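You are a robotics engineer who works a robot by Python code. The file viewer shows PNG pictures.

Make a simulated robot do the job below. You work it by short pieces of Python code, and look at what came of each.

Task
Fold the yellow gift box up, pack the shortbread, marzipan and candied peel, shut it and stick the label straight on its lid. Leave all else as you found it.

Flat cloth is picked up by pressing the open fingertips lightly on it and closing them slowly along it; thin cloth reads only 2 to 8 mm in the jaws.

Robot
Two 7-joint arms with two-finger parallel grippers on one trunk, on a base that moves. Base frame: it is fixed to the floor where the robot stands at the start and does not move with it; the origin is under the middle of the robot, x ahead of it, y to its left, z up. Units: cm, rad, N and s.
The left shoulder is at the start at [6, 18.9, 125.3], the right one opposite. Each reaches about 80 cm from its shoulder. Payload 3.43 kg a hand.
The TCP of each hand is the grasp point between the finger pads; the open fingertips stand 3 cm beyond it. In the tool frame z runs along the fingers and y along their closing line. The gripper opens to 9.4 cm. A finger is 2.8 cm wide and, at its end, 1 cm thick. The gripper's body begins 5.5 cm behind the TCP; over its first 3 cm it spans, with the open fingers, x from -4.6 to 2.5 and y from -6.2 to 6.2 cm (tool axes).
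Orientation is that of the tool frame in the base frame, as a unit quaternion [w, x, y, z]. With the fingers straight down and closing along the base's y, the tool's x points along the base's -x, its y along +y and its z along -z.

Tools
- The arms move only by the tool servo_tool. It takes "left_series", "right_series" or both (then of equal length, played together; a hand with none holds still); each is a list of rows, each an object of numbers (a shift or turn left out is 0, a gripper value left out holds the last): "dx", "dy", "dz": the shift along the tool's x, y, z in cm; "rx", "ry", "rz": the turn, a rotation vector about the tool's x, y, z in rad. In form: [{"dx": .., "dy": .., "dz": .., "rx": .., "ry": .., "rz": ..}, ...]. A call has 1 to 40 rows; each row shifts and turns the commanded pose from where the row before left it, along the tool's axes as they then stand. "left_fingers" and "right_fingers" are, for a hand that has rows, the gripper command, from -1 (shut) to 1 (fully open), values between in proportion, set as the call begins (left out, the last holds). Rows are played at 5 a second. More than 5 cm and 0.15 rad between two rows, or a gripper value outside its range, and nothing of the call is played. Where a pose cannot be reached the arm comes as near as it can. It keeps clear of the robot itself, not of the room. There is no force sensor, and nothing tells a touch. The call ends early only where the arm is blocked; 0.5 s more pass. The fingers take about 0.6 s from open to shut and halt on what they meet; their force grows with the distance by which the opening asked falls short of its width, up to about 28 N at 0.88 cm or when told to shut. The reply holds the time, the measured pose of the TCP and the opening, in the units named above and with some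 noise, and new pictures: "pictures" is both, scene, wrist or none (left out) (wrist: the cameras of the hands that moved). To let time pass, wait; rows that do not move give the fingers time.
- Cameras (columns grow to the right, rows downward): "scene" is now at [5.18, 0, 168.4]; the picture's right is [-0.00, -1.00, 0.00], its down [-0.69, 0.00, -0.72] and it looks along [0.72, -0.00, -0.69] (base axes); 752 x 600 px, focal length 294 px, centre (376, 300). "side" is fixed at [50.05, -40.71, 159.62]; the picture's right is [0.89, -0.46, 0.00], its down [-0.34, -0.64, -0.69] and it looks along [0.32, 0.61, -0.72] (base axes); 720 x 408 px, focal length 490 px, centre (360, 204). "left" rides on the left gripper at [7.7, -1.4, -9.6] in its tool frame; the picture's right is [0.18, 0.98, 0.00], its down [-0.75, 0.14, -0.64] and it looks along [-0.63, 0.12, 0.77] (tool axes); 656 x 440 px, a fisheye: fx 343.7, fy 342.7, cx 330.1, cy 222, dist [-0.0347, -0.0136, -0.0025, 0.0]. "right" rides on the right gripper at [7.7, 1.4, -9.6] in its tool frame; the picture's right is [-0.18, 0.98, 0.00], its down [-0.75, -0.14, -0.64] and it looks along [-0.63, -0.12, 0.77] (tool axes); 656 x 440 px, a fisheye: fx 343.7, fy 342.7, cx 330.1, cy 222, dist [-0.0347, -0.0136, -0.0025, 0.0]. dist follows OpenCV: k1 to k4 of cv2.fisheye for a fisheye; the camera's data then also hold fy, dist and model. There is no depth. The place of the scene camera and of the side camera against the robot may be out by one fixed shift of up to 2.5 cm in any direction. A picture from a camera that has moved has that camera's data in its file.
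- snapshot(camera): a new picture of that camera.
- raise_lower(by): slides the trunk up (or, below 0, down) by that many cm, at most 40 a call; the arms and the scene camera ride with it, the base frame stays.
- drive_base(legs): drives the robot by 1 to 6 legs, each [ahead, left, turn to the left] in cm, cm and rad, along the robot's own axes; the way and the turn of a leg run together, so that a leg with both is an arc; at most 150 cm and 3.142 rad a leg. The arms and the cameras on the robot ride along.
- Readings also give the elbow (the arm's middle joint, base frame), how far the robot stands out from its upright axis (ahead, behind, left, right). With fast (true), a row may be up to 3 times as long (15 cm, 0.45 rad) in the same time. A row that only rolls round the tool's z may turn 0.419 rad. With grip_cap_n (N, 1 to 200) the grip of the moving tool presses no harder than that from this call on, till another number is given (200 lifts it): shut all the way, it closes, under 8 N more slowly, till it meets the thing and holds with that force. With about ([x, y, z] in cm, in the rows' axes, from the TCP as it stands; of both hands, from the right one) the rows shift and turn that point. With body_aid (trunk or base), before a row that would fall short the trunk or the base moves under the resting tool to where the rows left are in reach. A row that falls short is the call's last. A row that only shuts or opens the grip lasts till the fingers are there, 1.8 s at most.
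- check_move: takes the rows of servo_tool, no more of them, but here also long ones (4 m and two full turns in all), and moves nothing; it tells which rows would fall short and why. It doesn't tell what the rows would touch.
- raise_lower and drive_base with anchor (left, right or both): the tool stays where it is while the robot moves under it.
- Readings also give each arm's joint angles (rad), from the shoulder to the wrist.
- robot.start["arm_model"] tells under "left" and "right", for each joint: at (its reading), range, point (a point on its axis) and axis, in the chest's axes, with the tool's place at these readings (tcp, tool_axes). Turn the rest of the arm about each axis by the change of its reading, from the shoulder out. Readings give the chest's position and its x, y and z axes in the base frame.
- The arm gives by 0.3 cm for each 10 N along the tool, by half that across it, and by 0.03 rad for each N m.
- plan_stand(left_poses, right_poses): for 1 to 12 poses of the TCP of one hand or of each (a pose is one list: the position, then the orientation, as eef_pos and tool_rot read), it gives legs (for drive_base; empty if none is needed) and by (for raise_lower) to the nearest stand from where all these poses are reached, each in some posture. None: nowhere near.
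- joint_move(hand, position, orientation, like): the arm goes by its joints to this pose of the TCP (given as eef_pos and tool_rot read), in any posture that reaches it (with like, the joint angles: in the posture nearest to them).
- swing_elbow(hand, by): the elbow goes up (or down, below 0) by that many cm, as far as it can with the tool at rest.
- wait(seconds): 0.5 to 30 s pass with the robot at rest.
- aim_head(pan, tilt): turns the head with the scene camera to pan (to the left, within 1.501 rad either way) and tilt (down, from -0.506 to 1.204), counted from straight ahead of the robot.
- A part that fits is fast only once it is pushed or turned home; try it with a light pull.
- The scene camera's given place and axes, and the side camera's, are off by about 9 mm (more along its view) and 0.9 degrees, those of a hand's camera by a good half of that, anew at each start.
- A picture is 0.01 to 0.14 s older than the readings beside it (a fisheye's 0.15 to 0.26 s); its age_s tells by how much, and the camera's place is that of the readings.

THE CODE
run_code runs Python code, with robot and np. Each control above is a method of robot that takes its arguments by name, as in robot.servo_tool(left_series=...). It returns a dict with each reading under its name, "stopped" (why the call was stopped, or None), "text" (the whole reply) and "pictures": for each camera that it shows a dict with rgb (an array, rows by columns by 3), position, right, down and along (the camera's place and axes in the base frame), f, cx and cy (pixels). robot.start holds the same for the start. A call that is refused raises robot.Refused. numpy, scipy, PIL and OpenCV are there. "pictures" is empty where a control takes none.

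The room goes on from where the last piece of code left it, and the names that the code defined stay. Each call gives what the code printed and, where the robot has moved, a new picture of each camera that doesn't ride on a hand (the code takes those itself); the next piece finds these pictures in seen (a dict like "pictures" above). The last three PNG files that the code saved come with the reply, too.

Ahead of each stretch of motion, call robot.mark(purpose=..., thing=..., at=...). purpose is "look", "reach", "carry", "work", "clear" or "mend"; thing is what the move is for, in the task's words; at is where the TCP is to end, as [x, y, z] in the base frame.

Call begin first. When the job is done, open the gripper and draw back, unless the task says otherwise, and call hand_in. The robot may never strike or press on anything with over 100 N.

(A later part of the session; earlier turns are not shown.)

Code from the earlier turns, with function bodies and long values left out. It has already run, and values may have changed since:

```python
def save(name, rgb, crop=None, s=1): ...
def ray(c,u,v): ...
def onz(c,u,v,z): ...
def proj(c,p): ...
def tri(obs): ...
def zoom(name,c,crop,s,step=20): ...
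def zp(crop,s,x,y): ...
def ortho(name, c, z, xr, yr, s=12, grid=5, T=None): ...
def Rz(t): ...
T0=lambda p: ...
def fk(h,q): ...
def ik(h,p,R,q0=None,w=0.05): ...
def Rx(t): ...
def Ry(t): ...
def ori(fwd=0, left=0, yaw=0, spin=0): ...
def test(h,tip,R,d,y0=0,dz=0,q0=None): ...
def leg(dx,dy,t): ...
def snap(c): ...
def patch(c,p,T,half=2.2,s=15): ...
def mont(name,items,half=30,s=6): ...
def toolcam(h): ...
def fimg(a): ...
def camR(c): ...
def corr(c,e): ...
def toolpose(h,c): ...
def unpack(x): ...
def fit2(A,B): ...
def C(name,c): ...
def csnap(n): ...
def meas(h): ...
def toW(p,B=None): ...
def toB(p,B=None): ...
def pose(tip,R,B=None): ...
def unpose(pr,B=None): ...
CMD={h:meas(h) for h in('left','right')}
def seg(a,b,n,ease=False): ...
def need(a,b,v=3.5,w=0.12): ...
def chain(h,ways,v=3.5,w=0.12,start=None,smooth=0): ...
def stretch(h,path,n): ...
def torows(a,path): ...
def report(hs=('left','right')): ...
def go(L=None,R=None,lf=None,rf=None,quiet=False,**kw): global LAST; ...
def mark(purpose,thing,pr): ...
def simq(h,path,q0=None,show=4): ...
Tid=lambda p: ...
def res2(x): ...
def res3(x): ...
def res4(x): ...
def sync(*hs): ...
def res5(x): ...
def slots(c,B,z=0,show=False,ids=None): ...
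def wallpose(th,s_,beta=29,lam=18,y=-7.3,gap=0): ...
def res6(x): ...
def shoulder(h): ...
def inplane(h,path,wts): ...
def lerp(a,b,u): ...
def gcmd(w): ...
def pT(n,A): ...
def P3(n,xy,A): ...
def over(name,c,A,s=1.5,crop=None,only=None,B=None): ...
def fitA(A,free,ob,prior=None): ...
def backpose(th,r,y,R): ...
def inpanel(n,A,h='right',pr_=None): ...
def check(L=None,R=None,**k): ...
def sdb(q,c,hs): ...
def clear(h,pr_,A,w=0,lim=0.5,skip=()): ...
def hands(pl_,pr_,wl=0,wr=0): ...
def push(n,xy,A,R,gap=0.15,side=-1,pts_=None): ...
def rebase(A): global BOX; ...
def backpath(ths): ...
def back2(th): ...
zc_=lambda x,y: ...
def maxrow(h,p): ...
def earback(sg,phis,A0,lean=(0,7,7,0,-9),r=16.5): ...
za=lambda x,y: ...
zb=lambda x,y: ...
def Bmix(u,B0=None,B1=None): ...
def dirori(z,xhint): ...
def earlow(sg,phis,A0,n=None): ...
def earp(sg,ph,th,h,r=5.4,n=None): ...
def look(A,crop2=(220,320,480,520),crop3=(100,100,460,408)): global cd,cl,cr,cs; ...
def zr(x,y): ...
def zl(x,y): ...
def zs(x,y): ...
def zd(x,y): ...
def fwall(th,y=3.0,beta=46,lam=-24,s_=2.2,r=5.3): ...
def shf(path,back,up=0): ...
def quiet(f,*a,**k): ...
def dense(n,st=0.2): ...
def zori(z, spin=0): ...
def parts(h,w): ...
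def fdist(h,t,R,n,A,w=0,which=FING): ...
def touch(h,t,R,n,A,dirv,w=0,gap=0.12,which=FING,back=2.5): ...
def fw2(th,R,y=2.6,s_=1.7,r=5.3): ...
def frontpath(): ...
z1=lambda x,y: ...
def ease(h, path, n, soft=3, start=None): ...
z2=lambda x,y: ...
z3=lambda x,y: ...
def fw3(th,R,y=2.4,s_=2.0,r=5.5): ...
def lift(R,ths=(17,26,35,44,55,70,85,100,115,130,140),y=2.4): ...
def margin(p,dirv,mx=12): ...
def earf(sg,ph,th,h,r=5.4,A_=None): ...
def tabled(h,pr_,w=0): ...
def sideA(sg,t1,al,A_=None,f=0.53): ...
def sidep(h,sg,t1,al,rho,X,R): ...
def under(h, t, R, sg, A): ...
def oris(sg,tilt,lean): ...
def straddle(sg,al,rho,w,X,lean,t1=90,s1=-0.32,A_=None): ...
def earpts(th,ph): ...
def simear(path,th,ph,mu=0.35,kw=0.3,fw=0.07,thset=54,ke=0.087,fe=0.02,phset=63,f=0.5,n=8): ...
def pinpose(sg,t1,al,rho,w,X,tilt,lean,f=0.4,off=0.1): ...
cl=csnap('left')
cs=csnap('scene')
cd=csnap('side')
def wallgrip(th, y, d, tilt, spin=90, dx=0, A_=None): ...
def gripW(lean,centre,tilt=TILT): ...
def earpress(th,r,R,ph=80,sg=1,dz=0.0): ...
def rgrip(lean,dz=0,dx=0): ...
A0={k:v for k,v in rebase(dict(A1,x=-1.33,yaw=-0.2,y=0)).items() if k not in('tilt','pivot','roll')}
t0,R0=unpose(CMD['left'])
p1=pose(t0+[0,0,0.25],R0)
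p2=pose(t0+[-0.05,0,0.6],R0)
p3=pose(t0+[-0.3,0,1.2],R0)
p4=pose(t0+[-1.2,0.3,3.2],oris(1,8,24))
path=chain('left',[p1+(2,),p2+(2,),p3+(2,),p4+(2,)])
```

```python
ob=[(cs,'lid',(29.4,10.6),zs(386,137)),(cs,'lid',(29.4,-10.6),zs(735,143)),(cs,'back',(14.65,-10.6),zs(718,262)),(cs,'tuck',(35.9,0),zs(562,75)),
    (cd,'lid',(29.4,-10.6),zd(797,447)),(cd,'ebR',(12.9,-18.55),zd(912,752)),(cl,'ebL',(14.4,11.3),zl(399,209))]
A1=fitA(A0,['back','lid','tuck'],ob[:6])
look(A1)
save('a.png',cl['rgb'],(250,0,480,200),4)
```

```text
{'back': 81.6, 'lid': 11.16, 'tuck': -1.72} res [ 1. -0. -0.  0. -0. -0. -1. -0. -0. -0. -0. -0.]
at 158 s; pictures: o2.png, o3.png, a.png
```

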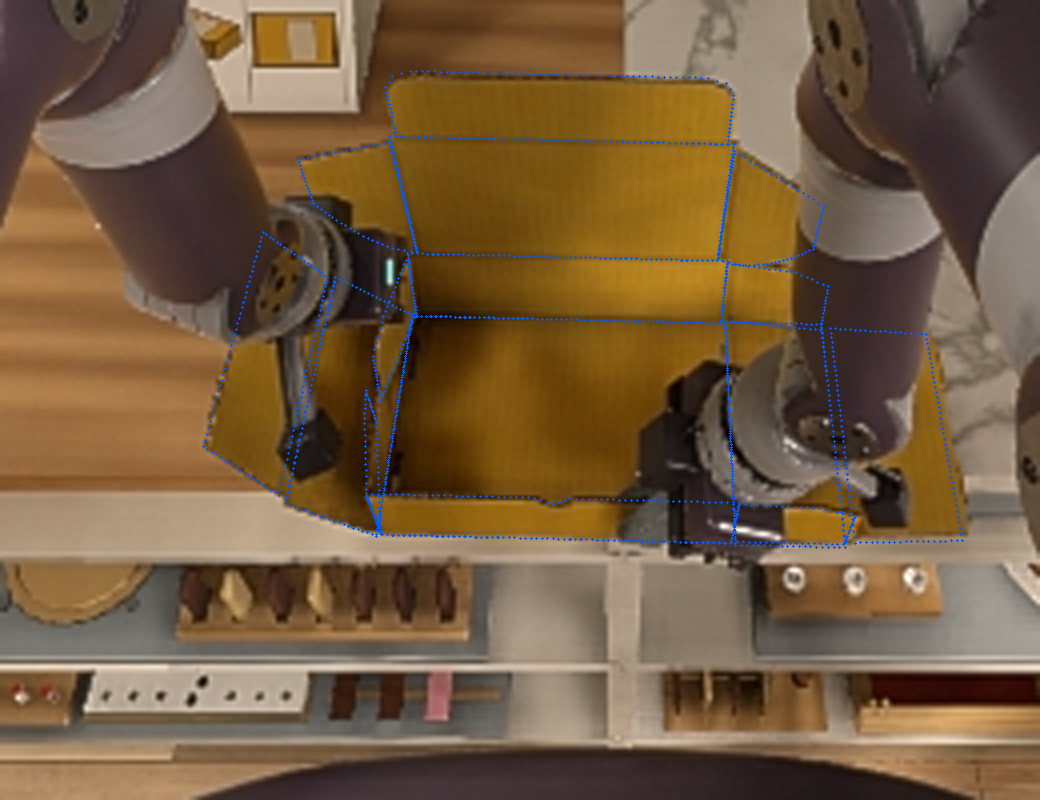

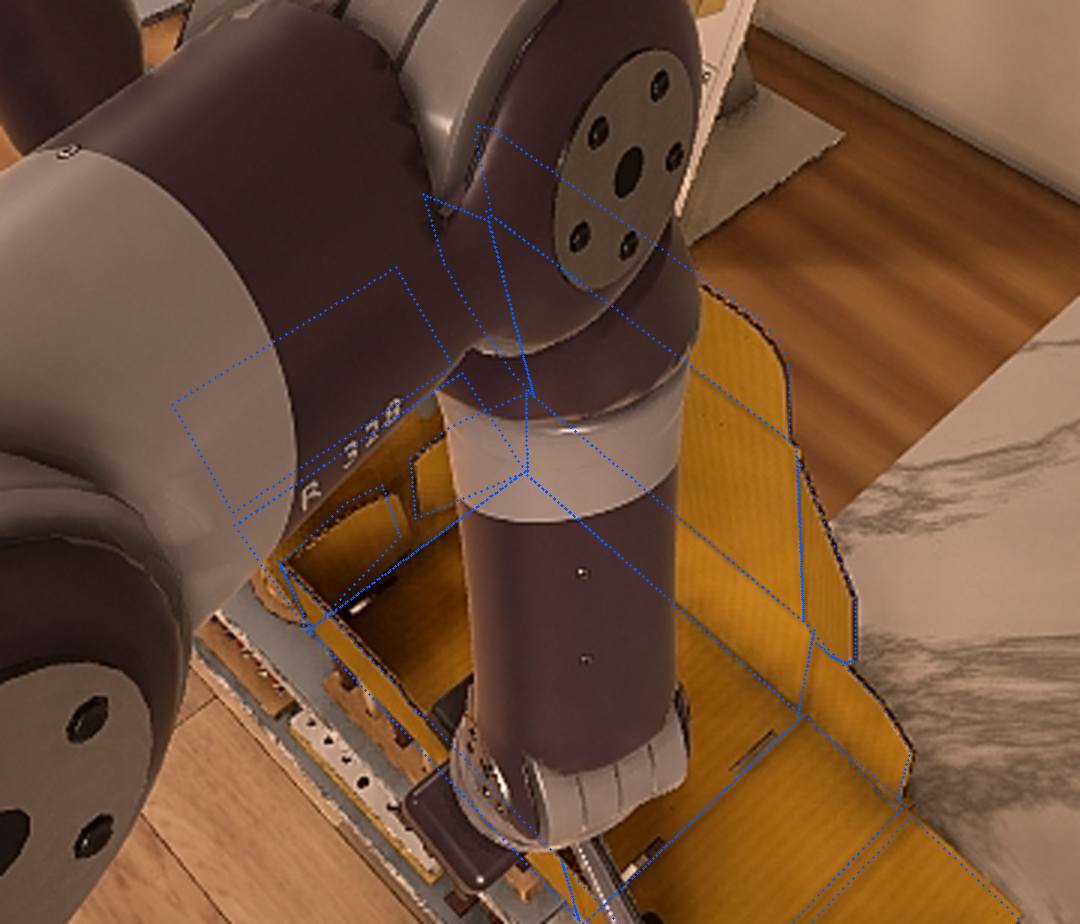

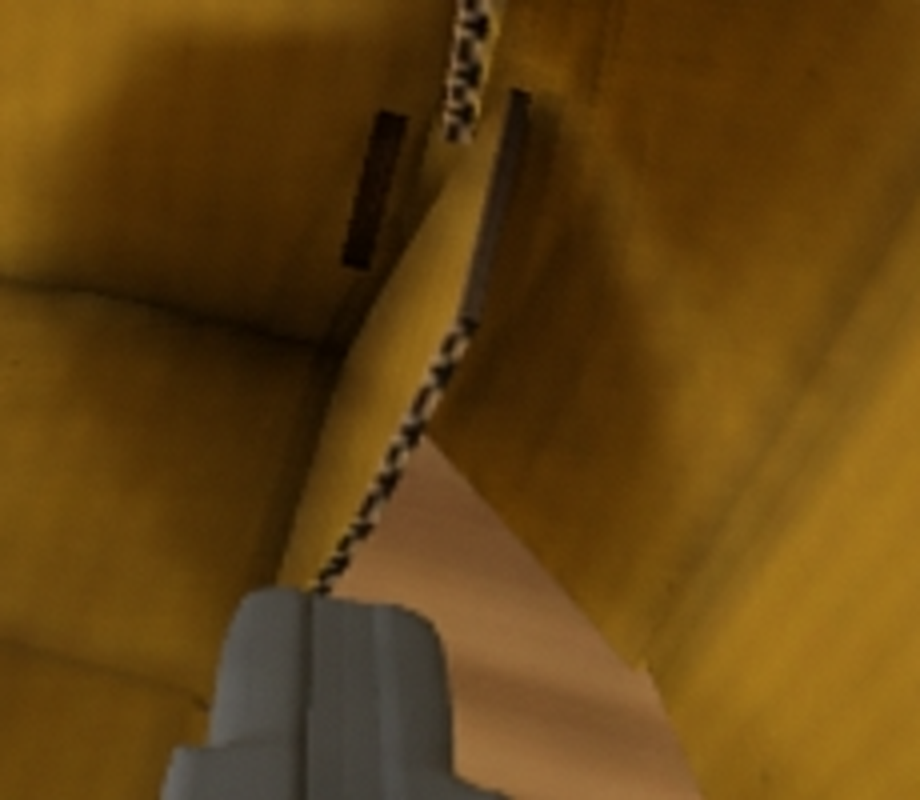

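```python
A0=dict(A1,ebL=77,efL=79)
def rollp(sg,t1,al,rho,tilt,w,X,lean,A_=None,gap=0.12,h=None):
    # the upper fingertip's middle over rho of the inner panel, touching it
    h=h or ('left' if sg>0 else 'right');n='inL' if sg>0 else 'inR';A=sideA(sg,t1,al,A_);R=oris(sg,tilt,lean)
    Rp,tp=pT(n,A);c=P3(n,(X,sg*(19.35+rho)),A)
    t=c+sg*(w/2+0.5)*R[:,1]
    k='-' if sg>0 else '+'
    t=touch(h,t,R,n,A,Rp[:,2],w=w,gap=gap,which=('tip'+k,'mid'+k),back=4)
    return pose(t,R),A
W=6.3
keys=[(46,16,4.9,50),(56,21,4.9,51),(66,28,4.9,52),(76,36,4.9,52),(84,46,4.9,50),(88,60,4.9,41),(90,75,4.9,32),(90,90,5.0,27),(90,110,5.2,22),(90,120,5.2,14)]
for t1,al,rho,tl in keys:
    p,A=rollp(1,t1,al,rho,tl,W,-0.5,14);t,R=unpose(p)
    print(t1,al,'tip',t.round(2),'up pad',(t-W/2*R[:,1]).round(1),'low pad',(t+W/2*R[:,1]).round(1),clear('left',p,A,W,0.9),tabled('left',p,W),hands(p,CMD['right'],W,0.7))
```

```text
46 16 tip [-0.5  22.1   6.73] up pad [-0.5 20.1  9.1] low pad [-0.5 24.1  4.3] ['tip-/inL 0.1', 'mid-/inL 0.3'] ('tip+', 3.58) (24.5, 'tip-', 'tip-')
56 21 tip [-0.5  19.83  8.13] up pad [-0.5 17.9 10.6] low pad [-0.5 21.8  5.7] ['tip-/inL 0.1', 'mid-/inL 0.9'] ('tip+', 4.94) (22.4, 'tip-', 'blk')
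66 28 tip [-0.5  17.03  9.03] up pad [-0.5 15.1 11.5] low pad [-0.5 19.   6.5] ['tip-/inL 0.1'] ('tip+', 5.79) (19.6, 'tip-', 'blk')
76 36 tip [-0.5  14.07  9.21] up pad [-0.5 12.1 11.7] low pad [-0.5 16.   6.7] ['tip-/inL 0.1'] ('tip+', 5.98) (16.7, 'tip-', 'blk')
84 46 tip [-0.5  11.58  8.69] up pad [-0.5  9.6 11.1] low pad [-0.5 13.6  6.3] ['tip-/inL 0.1'] ('tip+', 5.54) (14.2, 'tip-', 'blk')
88 60 tip [-0.5  10.33  8.04] up pad [-0.5  8.  10.1] low pad [-0.5 12.7  6. ] ['tip+/efL 0.1', 'tip+/ebL 0.6', 'tip+/outL 0.8', 'tip-/inL 0.1'] ('tip+', 5.32) (12.8, 'tip-', 'blk')
90 75 tip [-0.5   9.66  7.22] up pad [-0.5  7.   8.9] low pad [-0.5 12.3  5.6] ['tip+/efL -0.2', 'tip+/ebL 0.6', 'tip+/outL 0.6', 'tip-/inL 0.1'] ('tip+', 5.01) (12.1, 'mid-', 'blk')
90 90 tip [-0.5   9.37  6.2 ] up pad [-0.5  6.6  7.6] low pad [-0.5 12.2  4.8] ['tip+/efL -0.3', 'mid+/efL 0.8', 'tip+/ebL 0.4', 'tip+/outL 0.5', 'tip-/inL 0.1'] ('tip+', 4.29) (11.5, 'tip-', 'mid-')
90 110 tip [-0.5   9.36  4.64] up pad [-0.5  6.4  5.8] low pad [-0.5 12.3  3.5] ['tip+/efL -0.3', 'mid+/efL 0.5', 'tip+/ebL 0.3', 'tip+/outL 0.6', 'tip-/inL 0.1'] ('tip+', 3.05) (10.8, 'tip-', 'tip-')
90 120 tip [-0.5   9.78  4.23] up pad [-0.5  6.7  5. ] low pad [-0.5 12.8  3.5] ['tip+/efL 0.2', 'mid+/efL 0.8', 'tip+/ebL 0.3', 'tip-/inL 0.1'] ('tip+', 3.18) (10.9, 'tip-', 'tip-')
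at 158 s; pictures: none, as the robot has not moved
```

```python
X=-0.5
app=[pose((1.8,15.2,14.0),oris(1,12,21)),pose((0,21.8,14.2),oris(1,28,17)),pose((X,24.6,10.6),oris(1,43,14)),pose((X,23.6,7.0),oris(1,50,14))]
pa=ease('left',chain('left',app,v=0.7,w=0.03,smooth=6),13,soft=2)
rl=[rollp(1,t1,al,rho,tl,W,X,14)[0] for t1,al,rho,tl in keys]
pr1=ease('left',chain('left',rl[:6],v=0.4,w=0.02,start=pa[-1],smooth=2),20,soft=2,start=pa[-1])
print(maxrow('left',pa+pr1));print(check(L=pa+pr1+chain('left',rl[6:],start=pr1[-1],v=1)))
print([clear('left',p,A0,W,1.2) for p in pa])
simq('left',pa+pr1+chain('left',rl[6:],start=pr1[-1],v=1))
```

```text
(np.float64(1.95), np.float64(0.088))
Traceback (most recent call last):
  File "code136", line 6, in <module>
    print(maxrow('left',pa+pr1));print(check(L=pa+pr1+chain('left',rl[6:],start=pr1[-1],v=1)))
                                       ~~~~~^^^^^^^^^^^^^^^^^^^^^^^^^^^^^^^^^^^^^^^^^^^^^^^^^
  File "code48", line 5, in check
    return _check(L,R,**k)
  File "code13", line 47, in check
    t=robot.check_move(**kw)['text'];print(t);return t
      ~~~~~~~~~~~~~~~~^^^^^^
Refused: the rows must be a list of 1 to 40 entries
at 158 s; pictures: none, as the robot has not moved
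```

```python
def chk(L=None,R=None,**k):
    def th(p):
        if not p or len(p)<=40: return p
        return [p[i] for i in np.unique(np.linspace(0,len(p)-1,40).round().astype(int))]
    if L and R:
        n=max(len(L),len(R));L=L+[L[-1]]*(n-len(L));R=R+[R[-1]]*(n-len(R))
    return check(th(L),th(R),**k)
full=pa+pr1+chain('left',rl[6:],start=pr1[-1],v=1)
chk(L=full)
print([clear('left',p,A0,W,1.2) for p in pa])
simq('left',full)
```

```text
every row is in reach
[[], [], [], ['tip+/inL 1.0'], ['tip+/inL 1.1'], [], [], [], [], [], ['tip-/inL 1.2'], ['tip-/inL 1.0'], []]
3 [ 0.16  0.45  0.42  2.15 -0.94 -0.34  0.82] 0.0 0.0 dq 0.23 wrist [33. 23. -4.]
7 [ 0.56  0.73  0.13  2.11 -1.85 -0.62  1.4 ] 0.0 0.0 dq 0.17 wrist [34. 36. -7.]
11 [ 0.72  1.11  0.09  1.79 -2.09 -0.94  1.53] 0.0 0.0 dq 0.08 wrist [ 34.  44. -17.]
15 [ 0.69  1.14  0.11  1.79 -2.03 -0.94  1.49] 0.0 0.0 dq 0.03 wrist [ 34.  42. -18.]
19 [ 0.63  1.08  0.14  1.87 -1.95 -0.94  1.45] 0.0 0.0 dq 0.02 wrist [ 34.  40. -17.]
23 [ 0.56  1.04  0.17  1.93 -1.84 -0.93  1.39] 0.0 0.0 dq 0.03 wrist [ 34.  36. -16.]
27 [ 0.46  1.    0.21  1.98 -1.69 -0.9   1.31] 0.0 0.0 dq 0.04 wrist [ 34.  33. -16.]
31 [ 0.33  0.92  0.26  2.05 -1.48 -0.77  1.19] 0.0 0.0 dq 0.06 wrist [ 34.  29. -15.]
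35 [ 0.16  0.82  0.33  2.09 -1.15 -0.6   1.01] 0.0 0.0 dq 0.08 wrist [ 34.  24. -13.]
39 [ 0.02  0.78  0.43  2.03 -0.77 -0.46  0.75] 0.0 0.0 dq 0.13 wrist [ 34.  19. -14.]
40 [-0.03  0.75  0.47  2.01 -0.62 -0.41  0.65] 0.0 0.0 dq 0.15 wrist [ 34.  18. -13.]
at 158 s; pictures: scene, side
```

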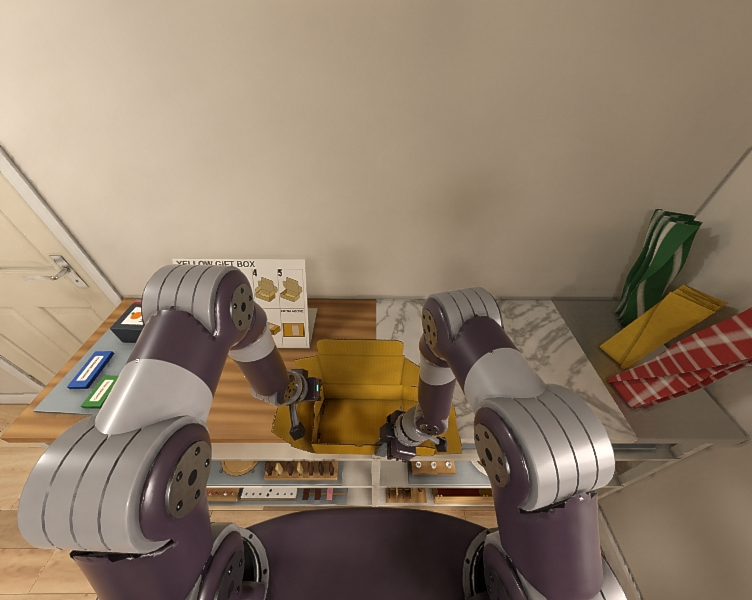

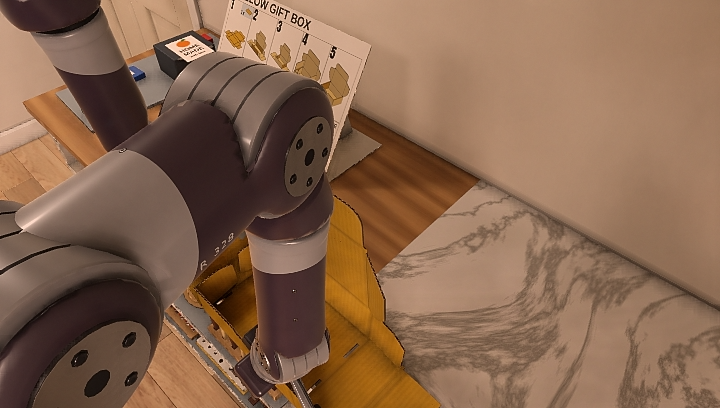

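```python
app=[pose((1.8,14.8,14.9),oris(1,12,21)),pose((0,22.0,14.9),oris(1,28,17)),pose((X,25.2,10.8),oris(1,43,14)),pose((X,23.8,7.0),oris(1,50,14))]
pa=ease('left',chain('left',app,v=0.7,w=0.03,smooth=6),13,soft=2)
print([clear('left',p,A0,W,1.5) for p in pa])
pr1=ease('left',chain('left',rl[:4],v=0.4,w=0.02,start=pa[-1],smooth=2),13,soft=1,start=pa[-1])
mark('reach','left side wall of the gift box',pa[-1])
go(L=pa,lf=gcmd(W),quiet=True)
mark('work','left side wall of the gift box',pr1[-1])
go(L=pr1);look(sideA(1,76,36))
```

```text
[[], [], [], [], [], [], [], [], [], [], [], ['tip-/inL 1.3'], ['tip-/inL 1.4']]
left tip [-0.45 14.15  9.24] err [0.05 0.08 0.02] rot [0.4 0.  0.2] open 6.33 q [ 0.51  1.02  0.18  1.98 -1.76 -0.92  1.34]
right tip [-7.87 -5.09  3.29] err [0.05 0.09 0.16] rot [-0.4  0.1  0. ] open 0.71 q [-0.25  0.67  0.72  1.88 -1.04 -0.5  -0.3 ]
at 164 s; pictures: scene, side, o1.png, o2.png, o3.png
```

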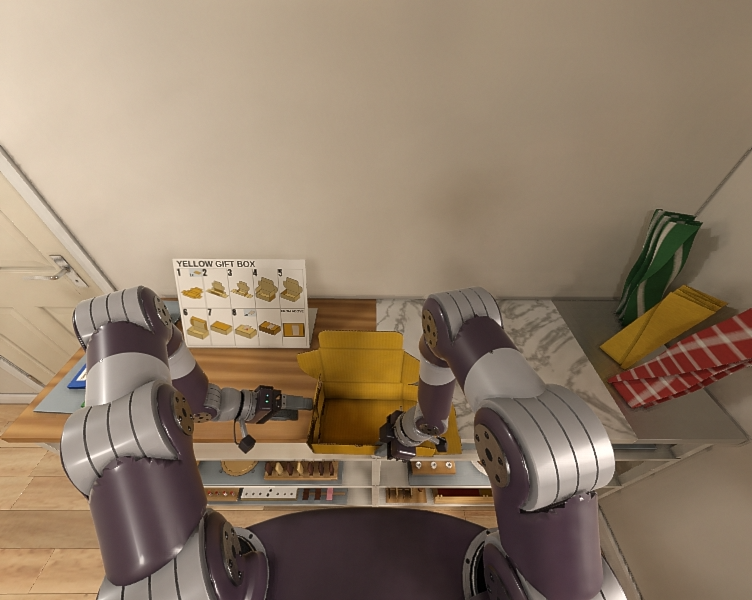

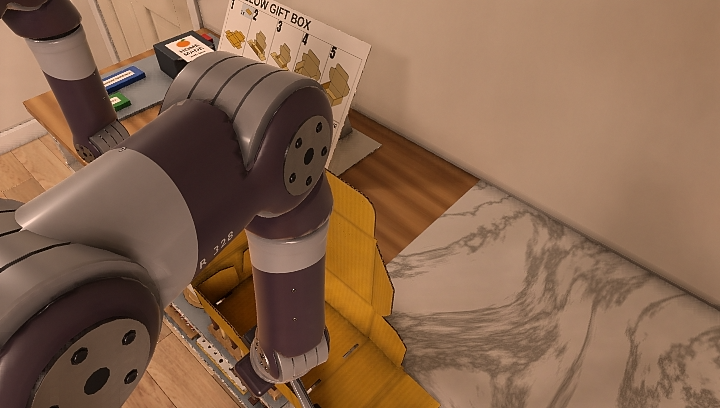

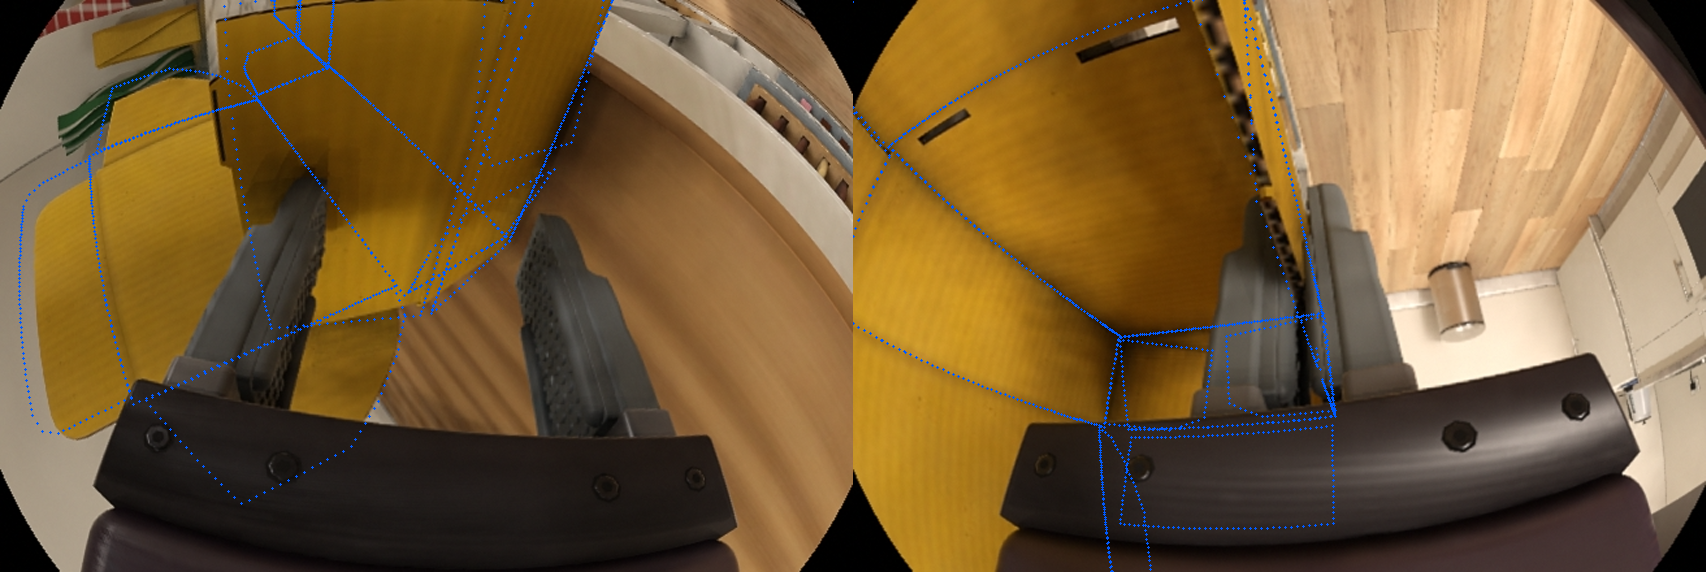

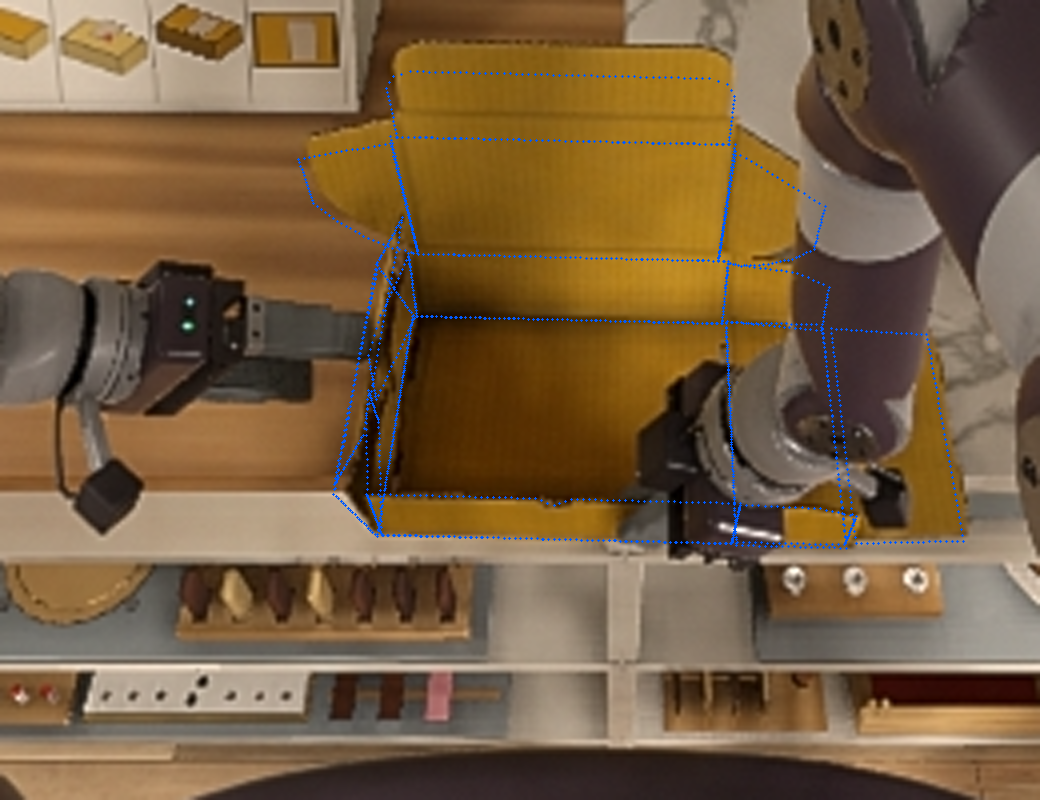

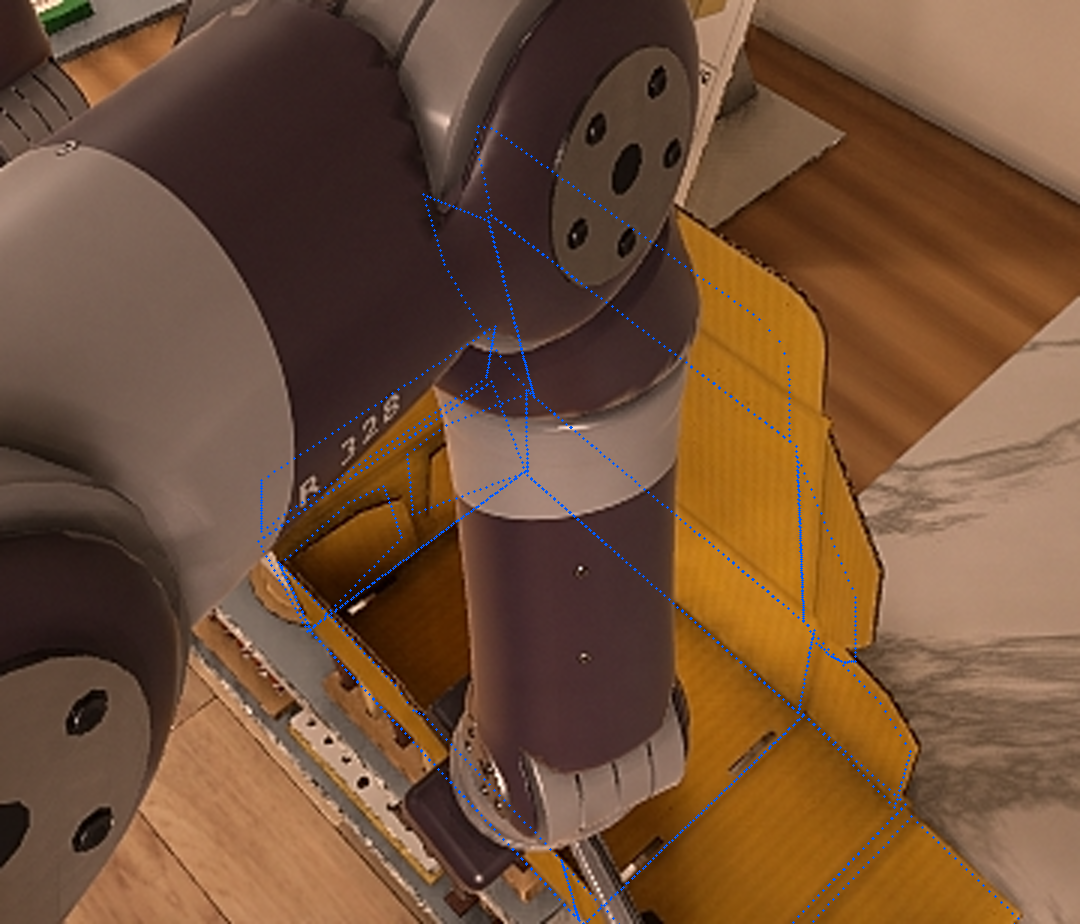

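```python
ob=[(cs,'lid',(29.4,10.6),zs(392,113)),(cs,'lid',(29.4,-10.6),zs(735,120)),(cs,'back',(14.65,-10.6),zs(718,256)),(cs,'tuck',(35.9,0),zs(562,42)),
    (cd,'lid',(29.4,-10.6),zd(828,418)),(cd,'ebR',(12.9,-18.55),zd(919,745))]
A1=fitA(sideA(1,79,31),['back','lid','tuck'],ob)
ob=[(cl,'outL',(7.7,18.7),zl(428,303)),(cl,'inL',(5.5,26.55),zl(221,165)),(cl,'inL',(2.5,26.55),zl(210,80))]
A1=fitA(A1,['outL','topL','inL'],ob)
look(A1)
save('a.png',cd['rgb'],(170,200,280,330),8)
```

```text
{'back': 76.38, 'lid': 10.91, 'tuck': -1.44} res [ 1. -0. -0. -0. -0. -0.  0.  0.  0.  1. -1. -0.]
{'outL': 118.54, 'topL': 22.58, 'inL': 0.77} res [-32. -49.  28.   4.  33.  35.]
at 164 s; pictures: o2.png, o3.png, a.png
```

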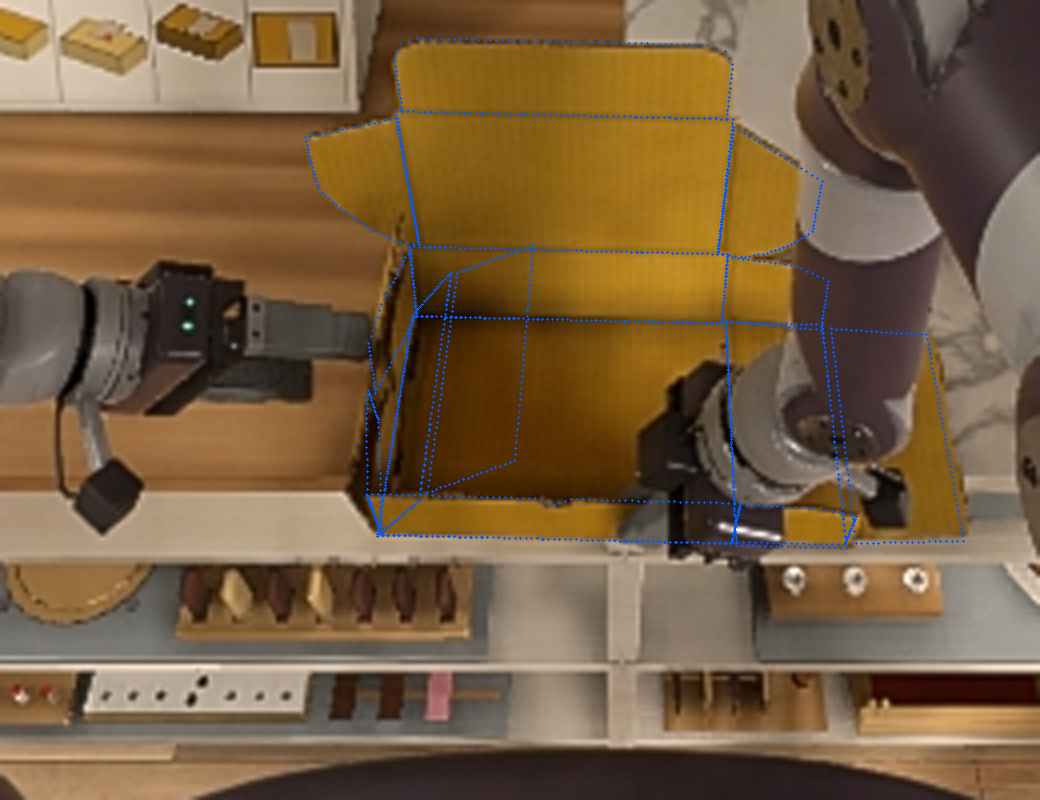

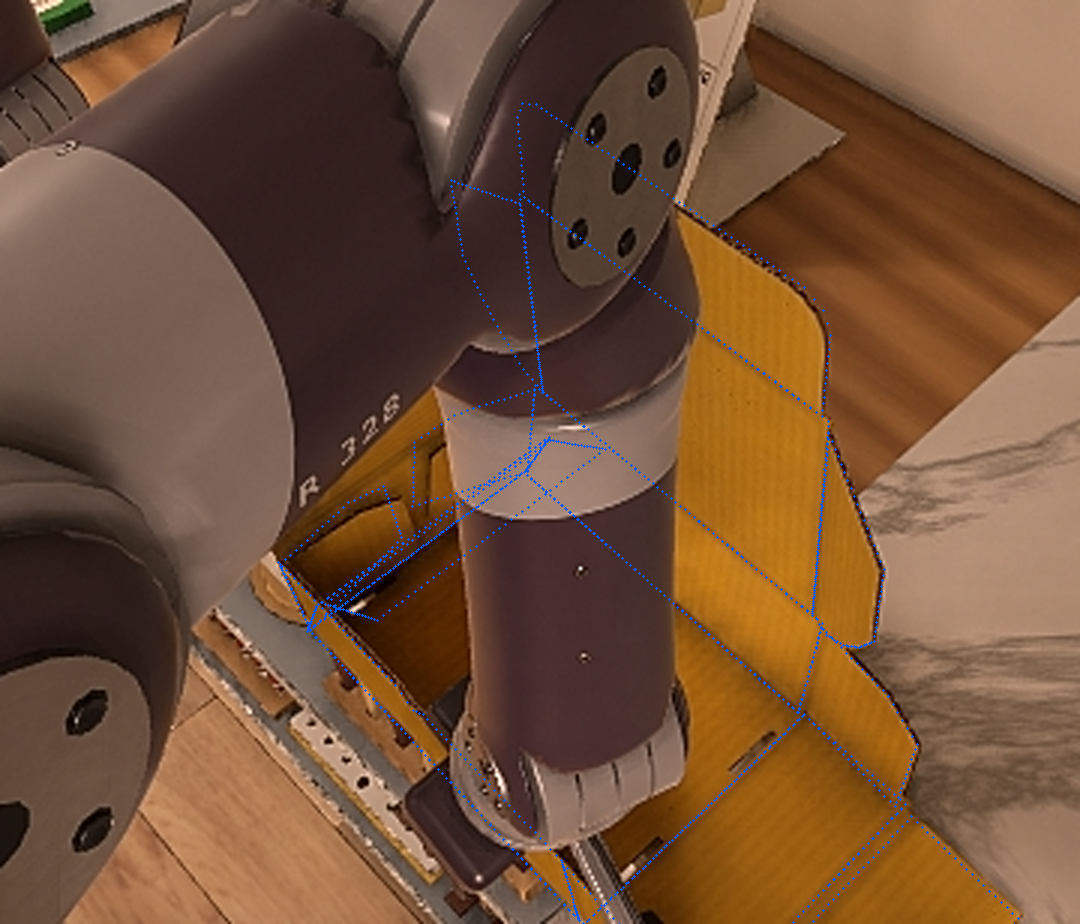

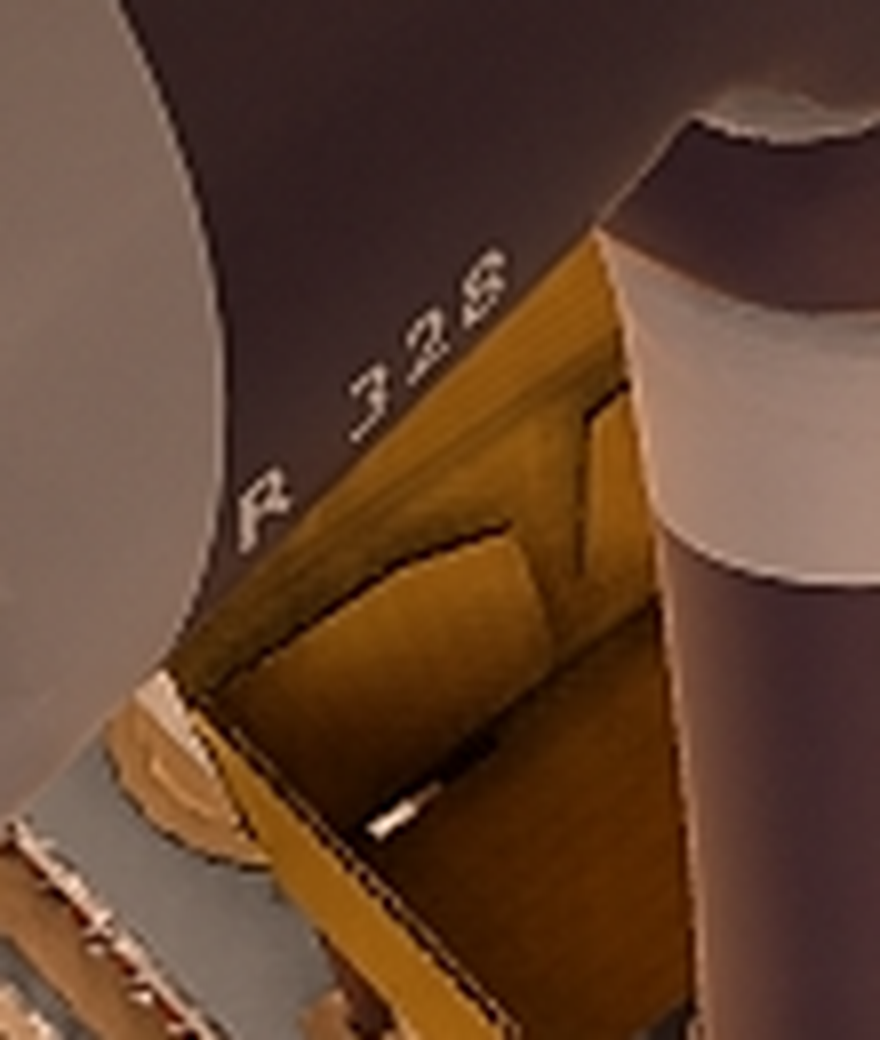

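```python
A0.update(back=76.4)
ob=[(cl,'outL',(7.7,18.7),zl(428,303)),(cl,'inL',(-5.5,26.55),zl(210,80)),(cl,'inL',(-2.5,26.55),zl(221,165)),(cl,'inL',(-7.1,26.35),zl(216,20)),(cs,'outL',(-7.7,18.7),zs(348,490))]
A1=fitA(sideA(1,79,31),['outL','topL','inL'],ob)
print(inpanel('inL',A1,'left'))
t,R=unpose(meas('left'));Rp,tp=pT('inL',A1)
for y in(-W/2,-W/2-1):
    for x in(-1.3,1.3): print((((t+R@[x,y,0])-tp)@Rp-[0,19.35,0]).round(2))
o=over('a.png',cl,A1,2,only=['outL','topL','inL','ebL','efL','base'])
```

```text
{'outL': 80.59, 'topL': -6.81, 'inL': 30.78} res [-4.  3. -0. -2.  2.  6. -2. -3. -1.  1.]
[[-0.4 20.8 -1.6]
 [-1.7 21.5 -0.9]
 [-1.7 19.7 -1.7]
 [ 0.8 21.8 -1.5]
 [ 0.8 20.  -2.3]
 [ 0.2 20.3 -4.6]]
[ 0.82  4.41 -0.63]
[-1.7   4.16 -0.04]
[ 0.82  5.32 -0.22]
[-1.7   5.07  0.36]
at 164 s; pictures: a.png
```

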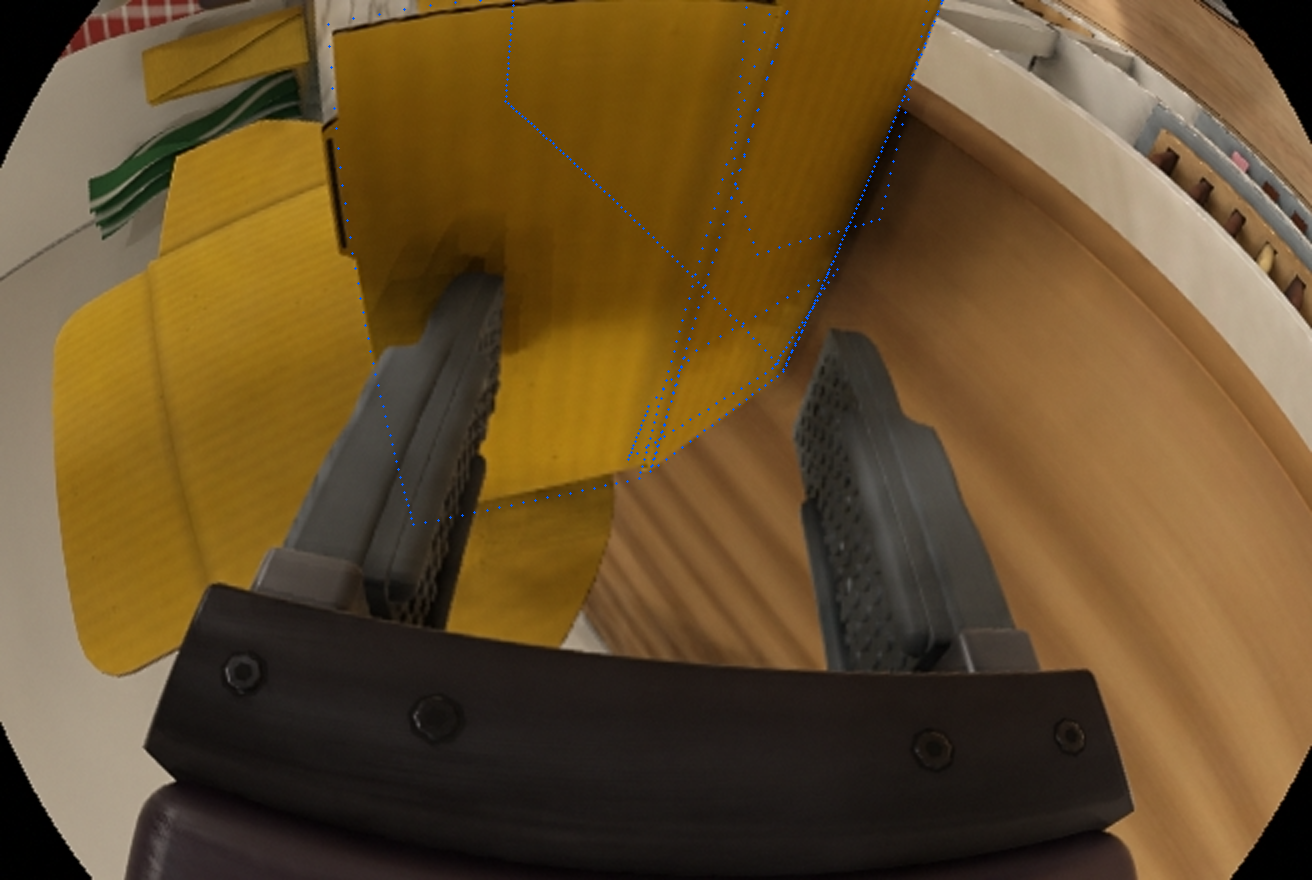

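```python
pr2=ease('left',chain('left',rl[4:6],v=0.3,w=0.02,smooth=2),7,soft=1)
mark('work','left side wall of the gift box',pr2[-1])
go(L=pr2);look(sideA(1,88,60),crop3=(150,170,330,330))
```

```text
left tip [-0.43 10.34  8.05] err [0.07 0.01 0.01] rot [ 0.1 -0.2  0.4] open 6.32 q [ 0.32  0.91  0.26  2.07 -1.43 -0.76  1.15]
right tip [-7.87 -5.12  3.29] err [0.05 0.06 0.16] rot [-0.3  0.1 -0.1] open 0.71 q [-0.24  0.67  0.72  1.88 -1.05 -0.5  -0.3 ]
at 166 s; pictures: scene, side, o1.png, o2.png, o3.png
```

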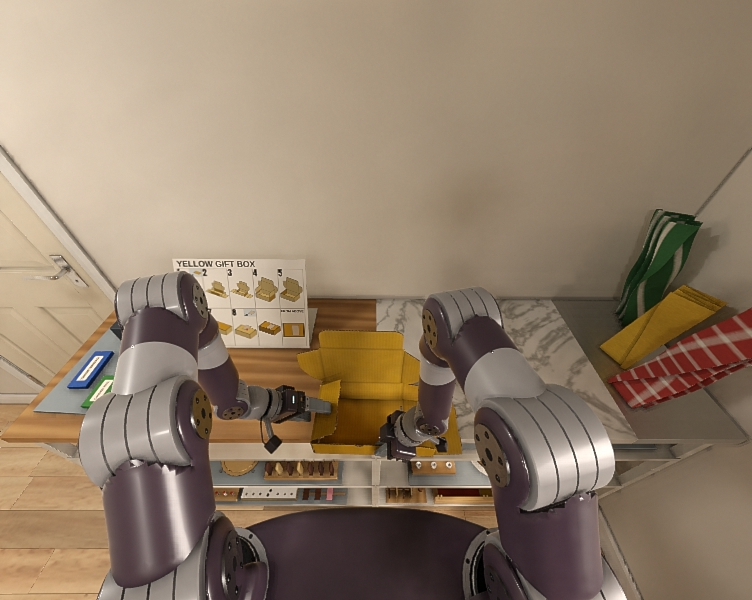

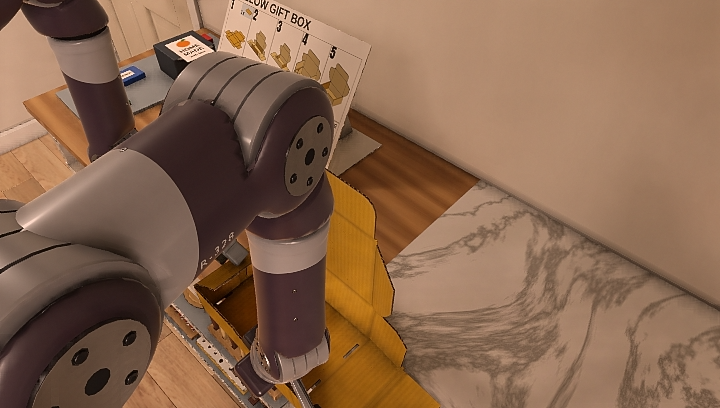

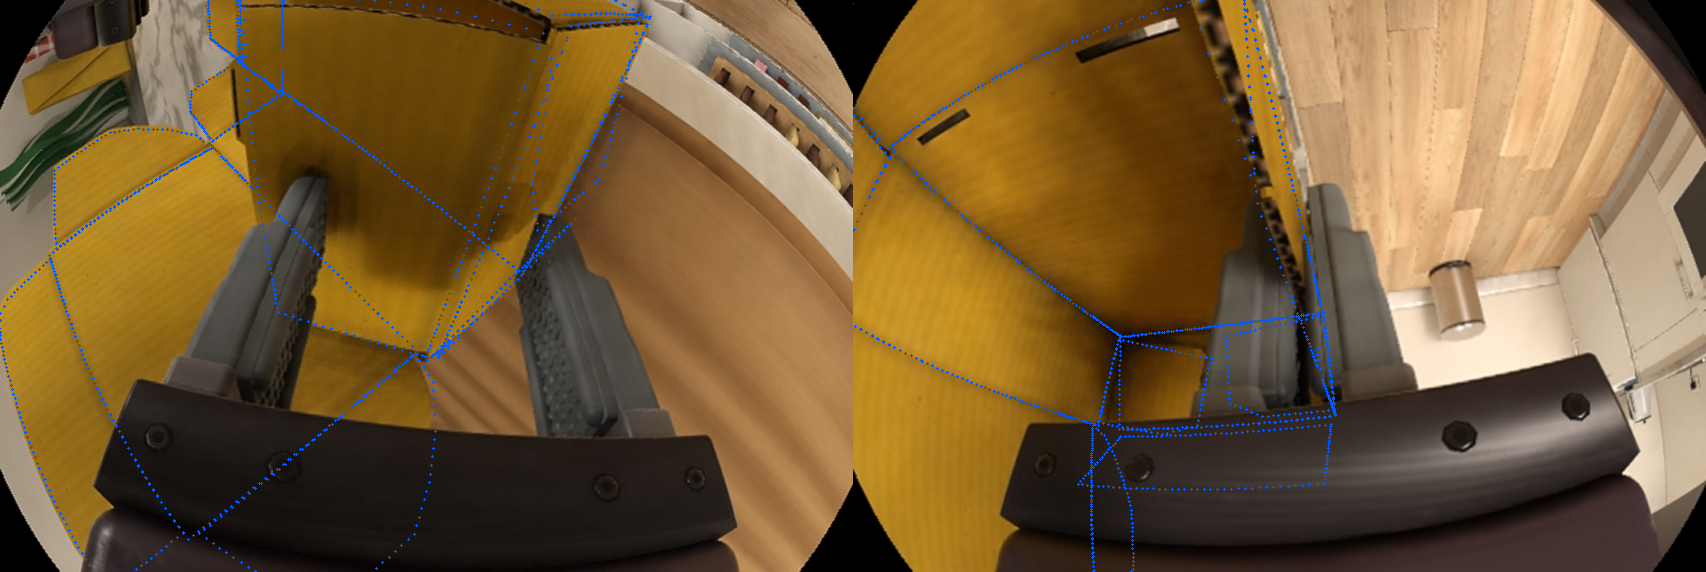

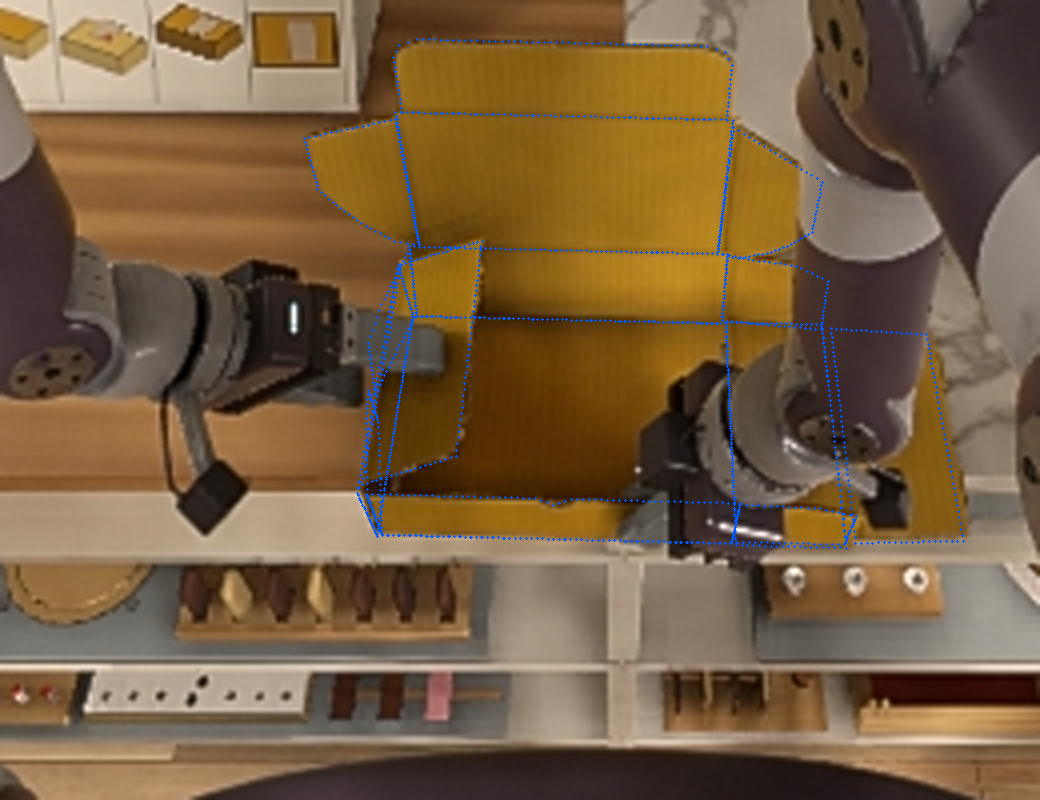

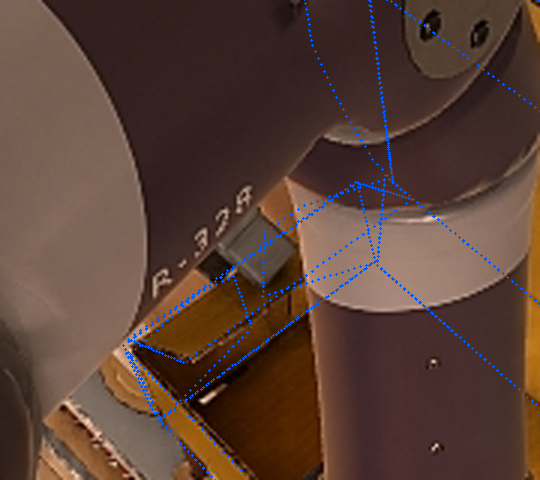

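```python
k2=[(90,75,4.9,33),(90,90,5.0,28.5),(90,105,5.1,26)]
rl2=[rollp(1,t1,al,rho,tl,W,X,14)[0] for t1,al,rho,tl in k2]
for p in rl2:
    t,R=unpose(p);print(t.round(2),(t-W/2*R[:,1]).round(2),(t+W/2*R[:,1]).round(2))
pr3=ease('left',chain('left',rl2,v=0.3,w=0.02,smooth=2),10,soft=1)
mark('work','left side wall of the gift box',pr3[-1])
go(L=pr3);look(sideA(1,90,105),crop3=(150,170,330,330))
save('a.png',cd['rgb'],(170,200,280,330),8)
```

```text
[-0.5   9.63  7.18] [-0.5   6.99  8.89] [-0.5  12.27  5.46]
[-0.5   9.33  6.13] [-0.5   6.56  7.63] [-0.5  12.1   4.63]
[-0.5   9.27  4.96] [-0.5   6.43  6.35] [-0.5  12.1   3.58]
left tip [-0.39  9.24  5.19] err [ 0.11 -0.02  0.23] rot [-0.4  0.1  0.4] open 6.33 q [ 0.12  0.84  0.36  2.06 -1.01 -0.57  0.91]
right tip [-7.83 -5.17  3.15] err [0.09 0.01 0.02] rot [-0.1  0.1 -0.2] open 0.71 q [-0.25  0.67  0.72  1.88 -1.05 -0.5  -0.29]
at 168 s; pictures: scene, side, o2.png, o3.png, a.png
```

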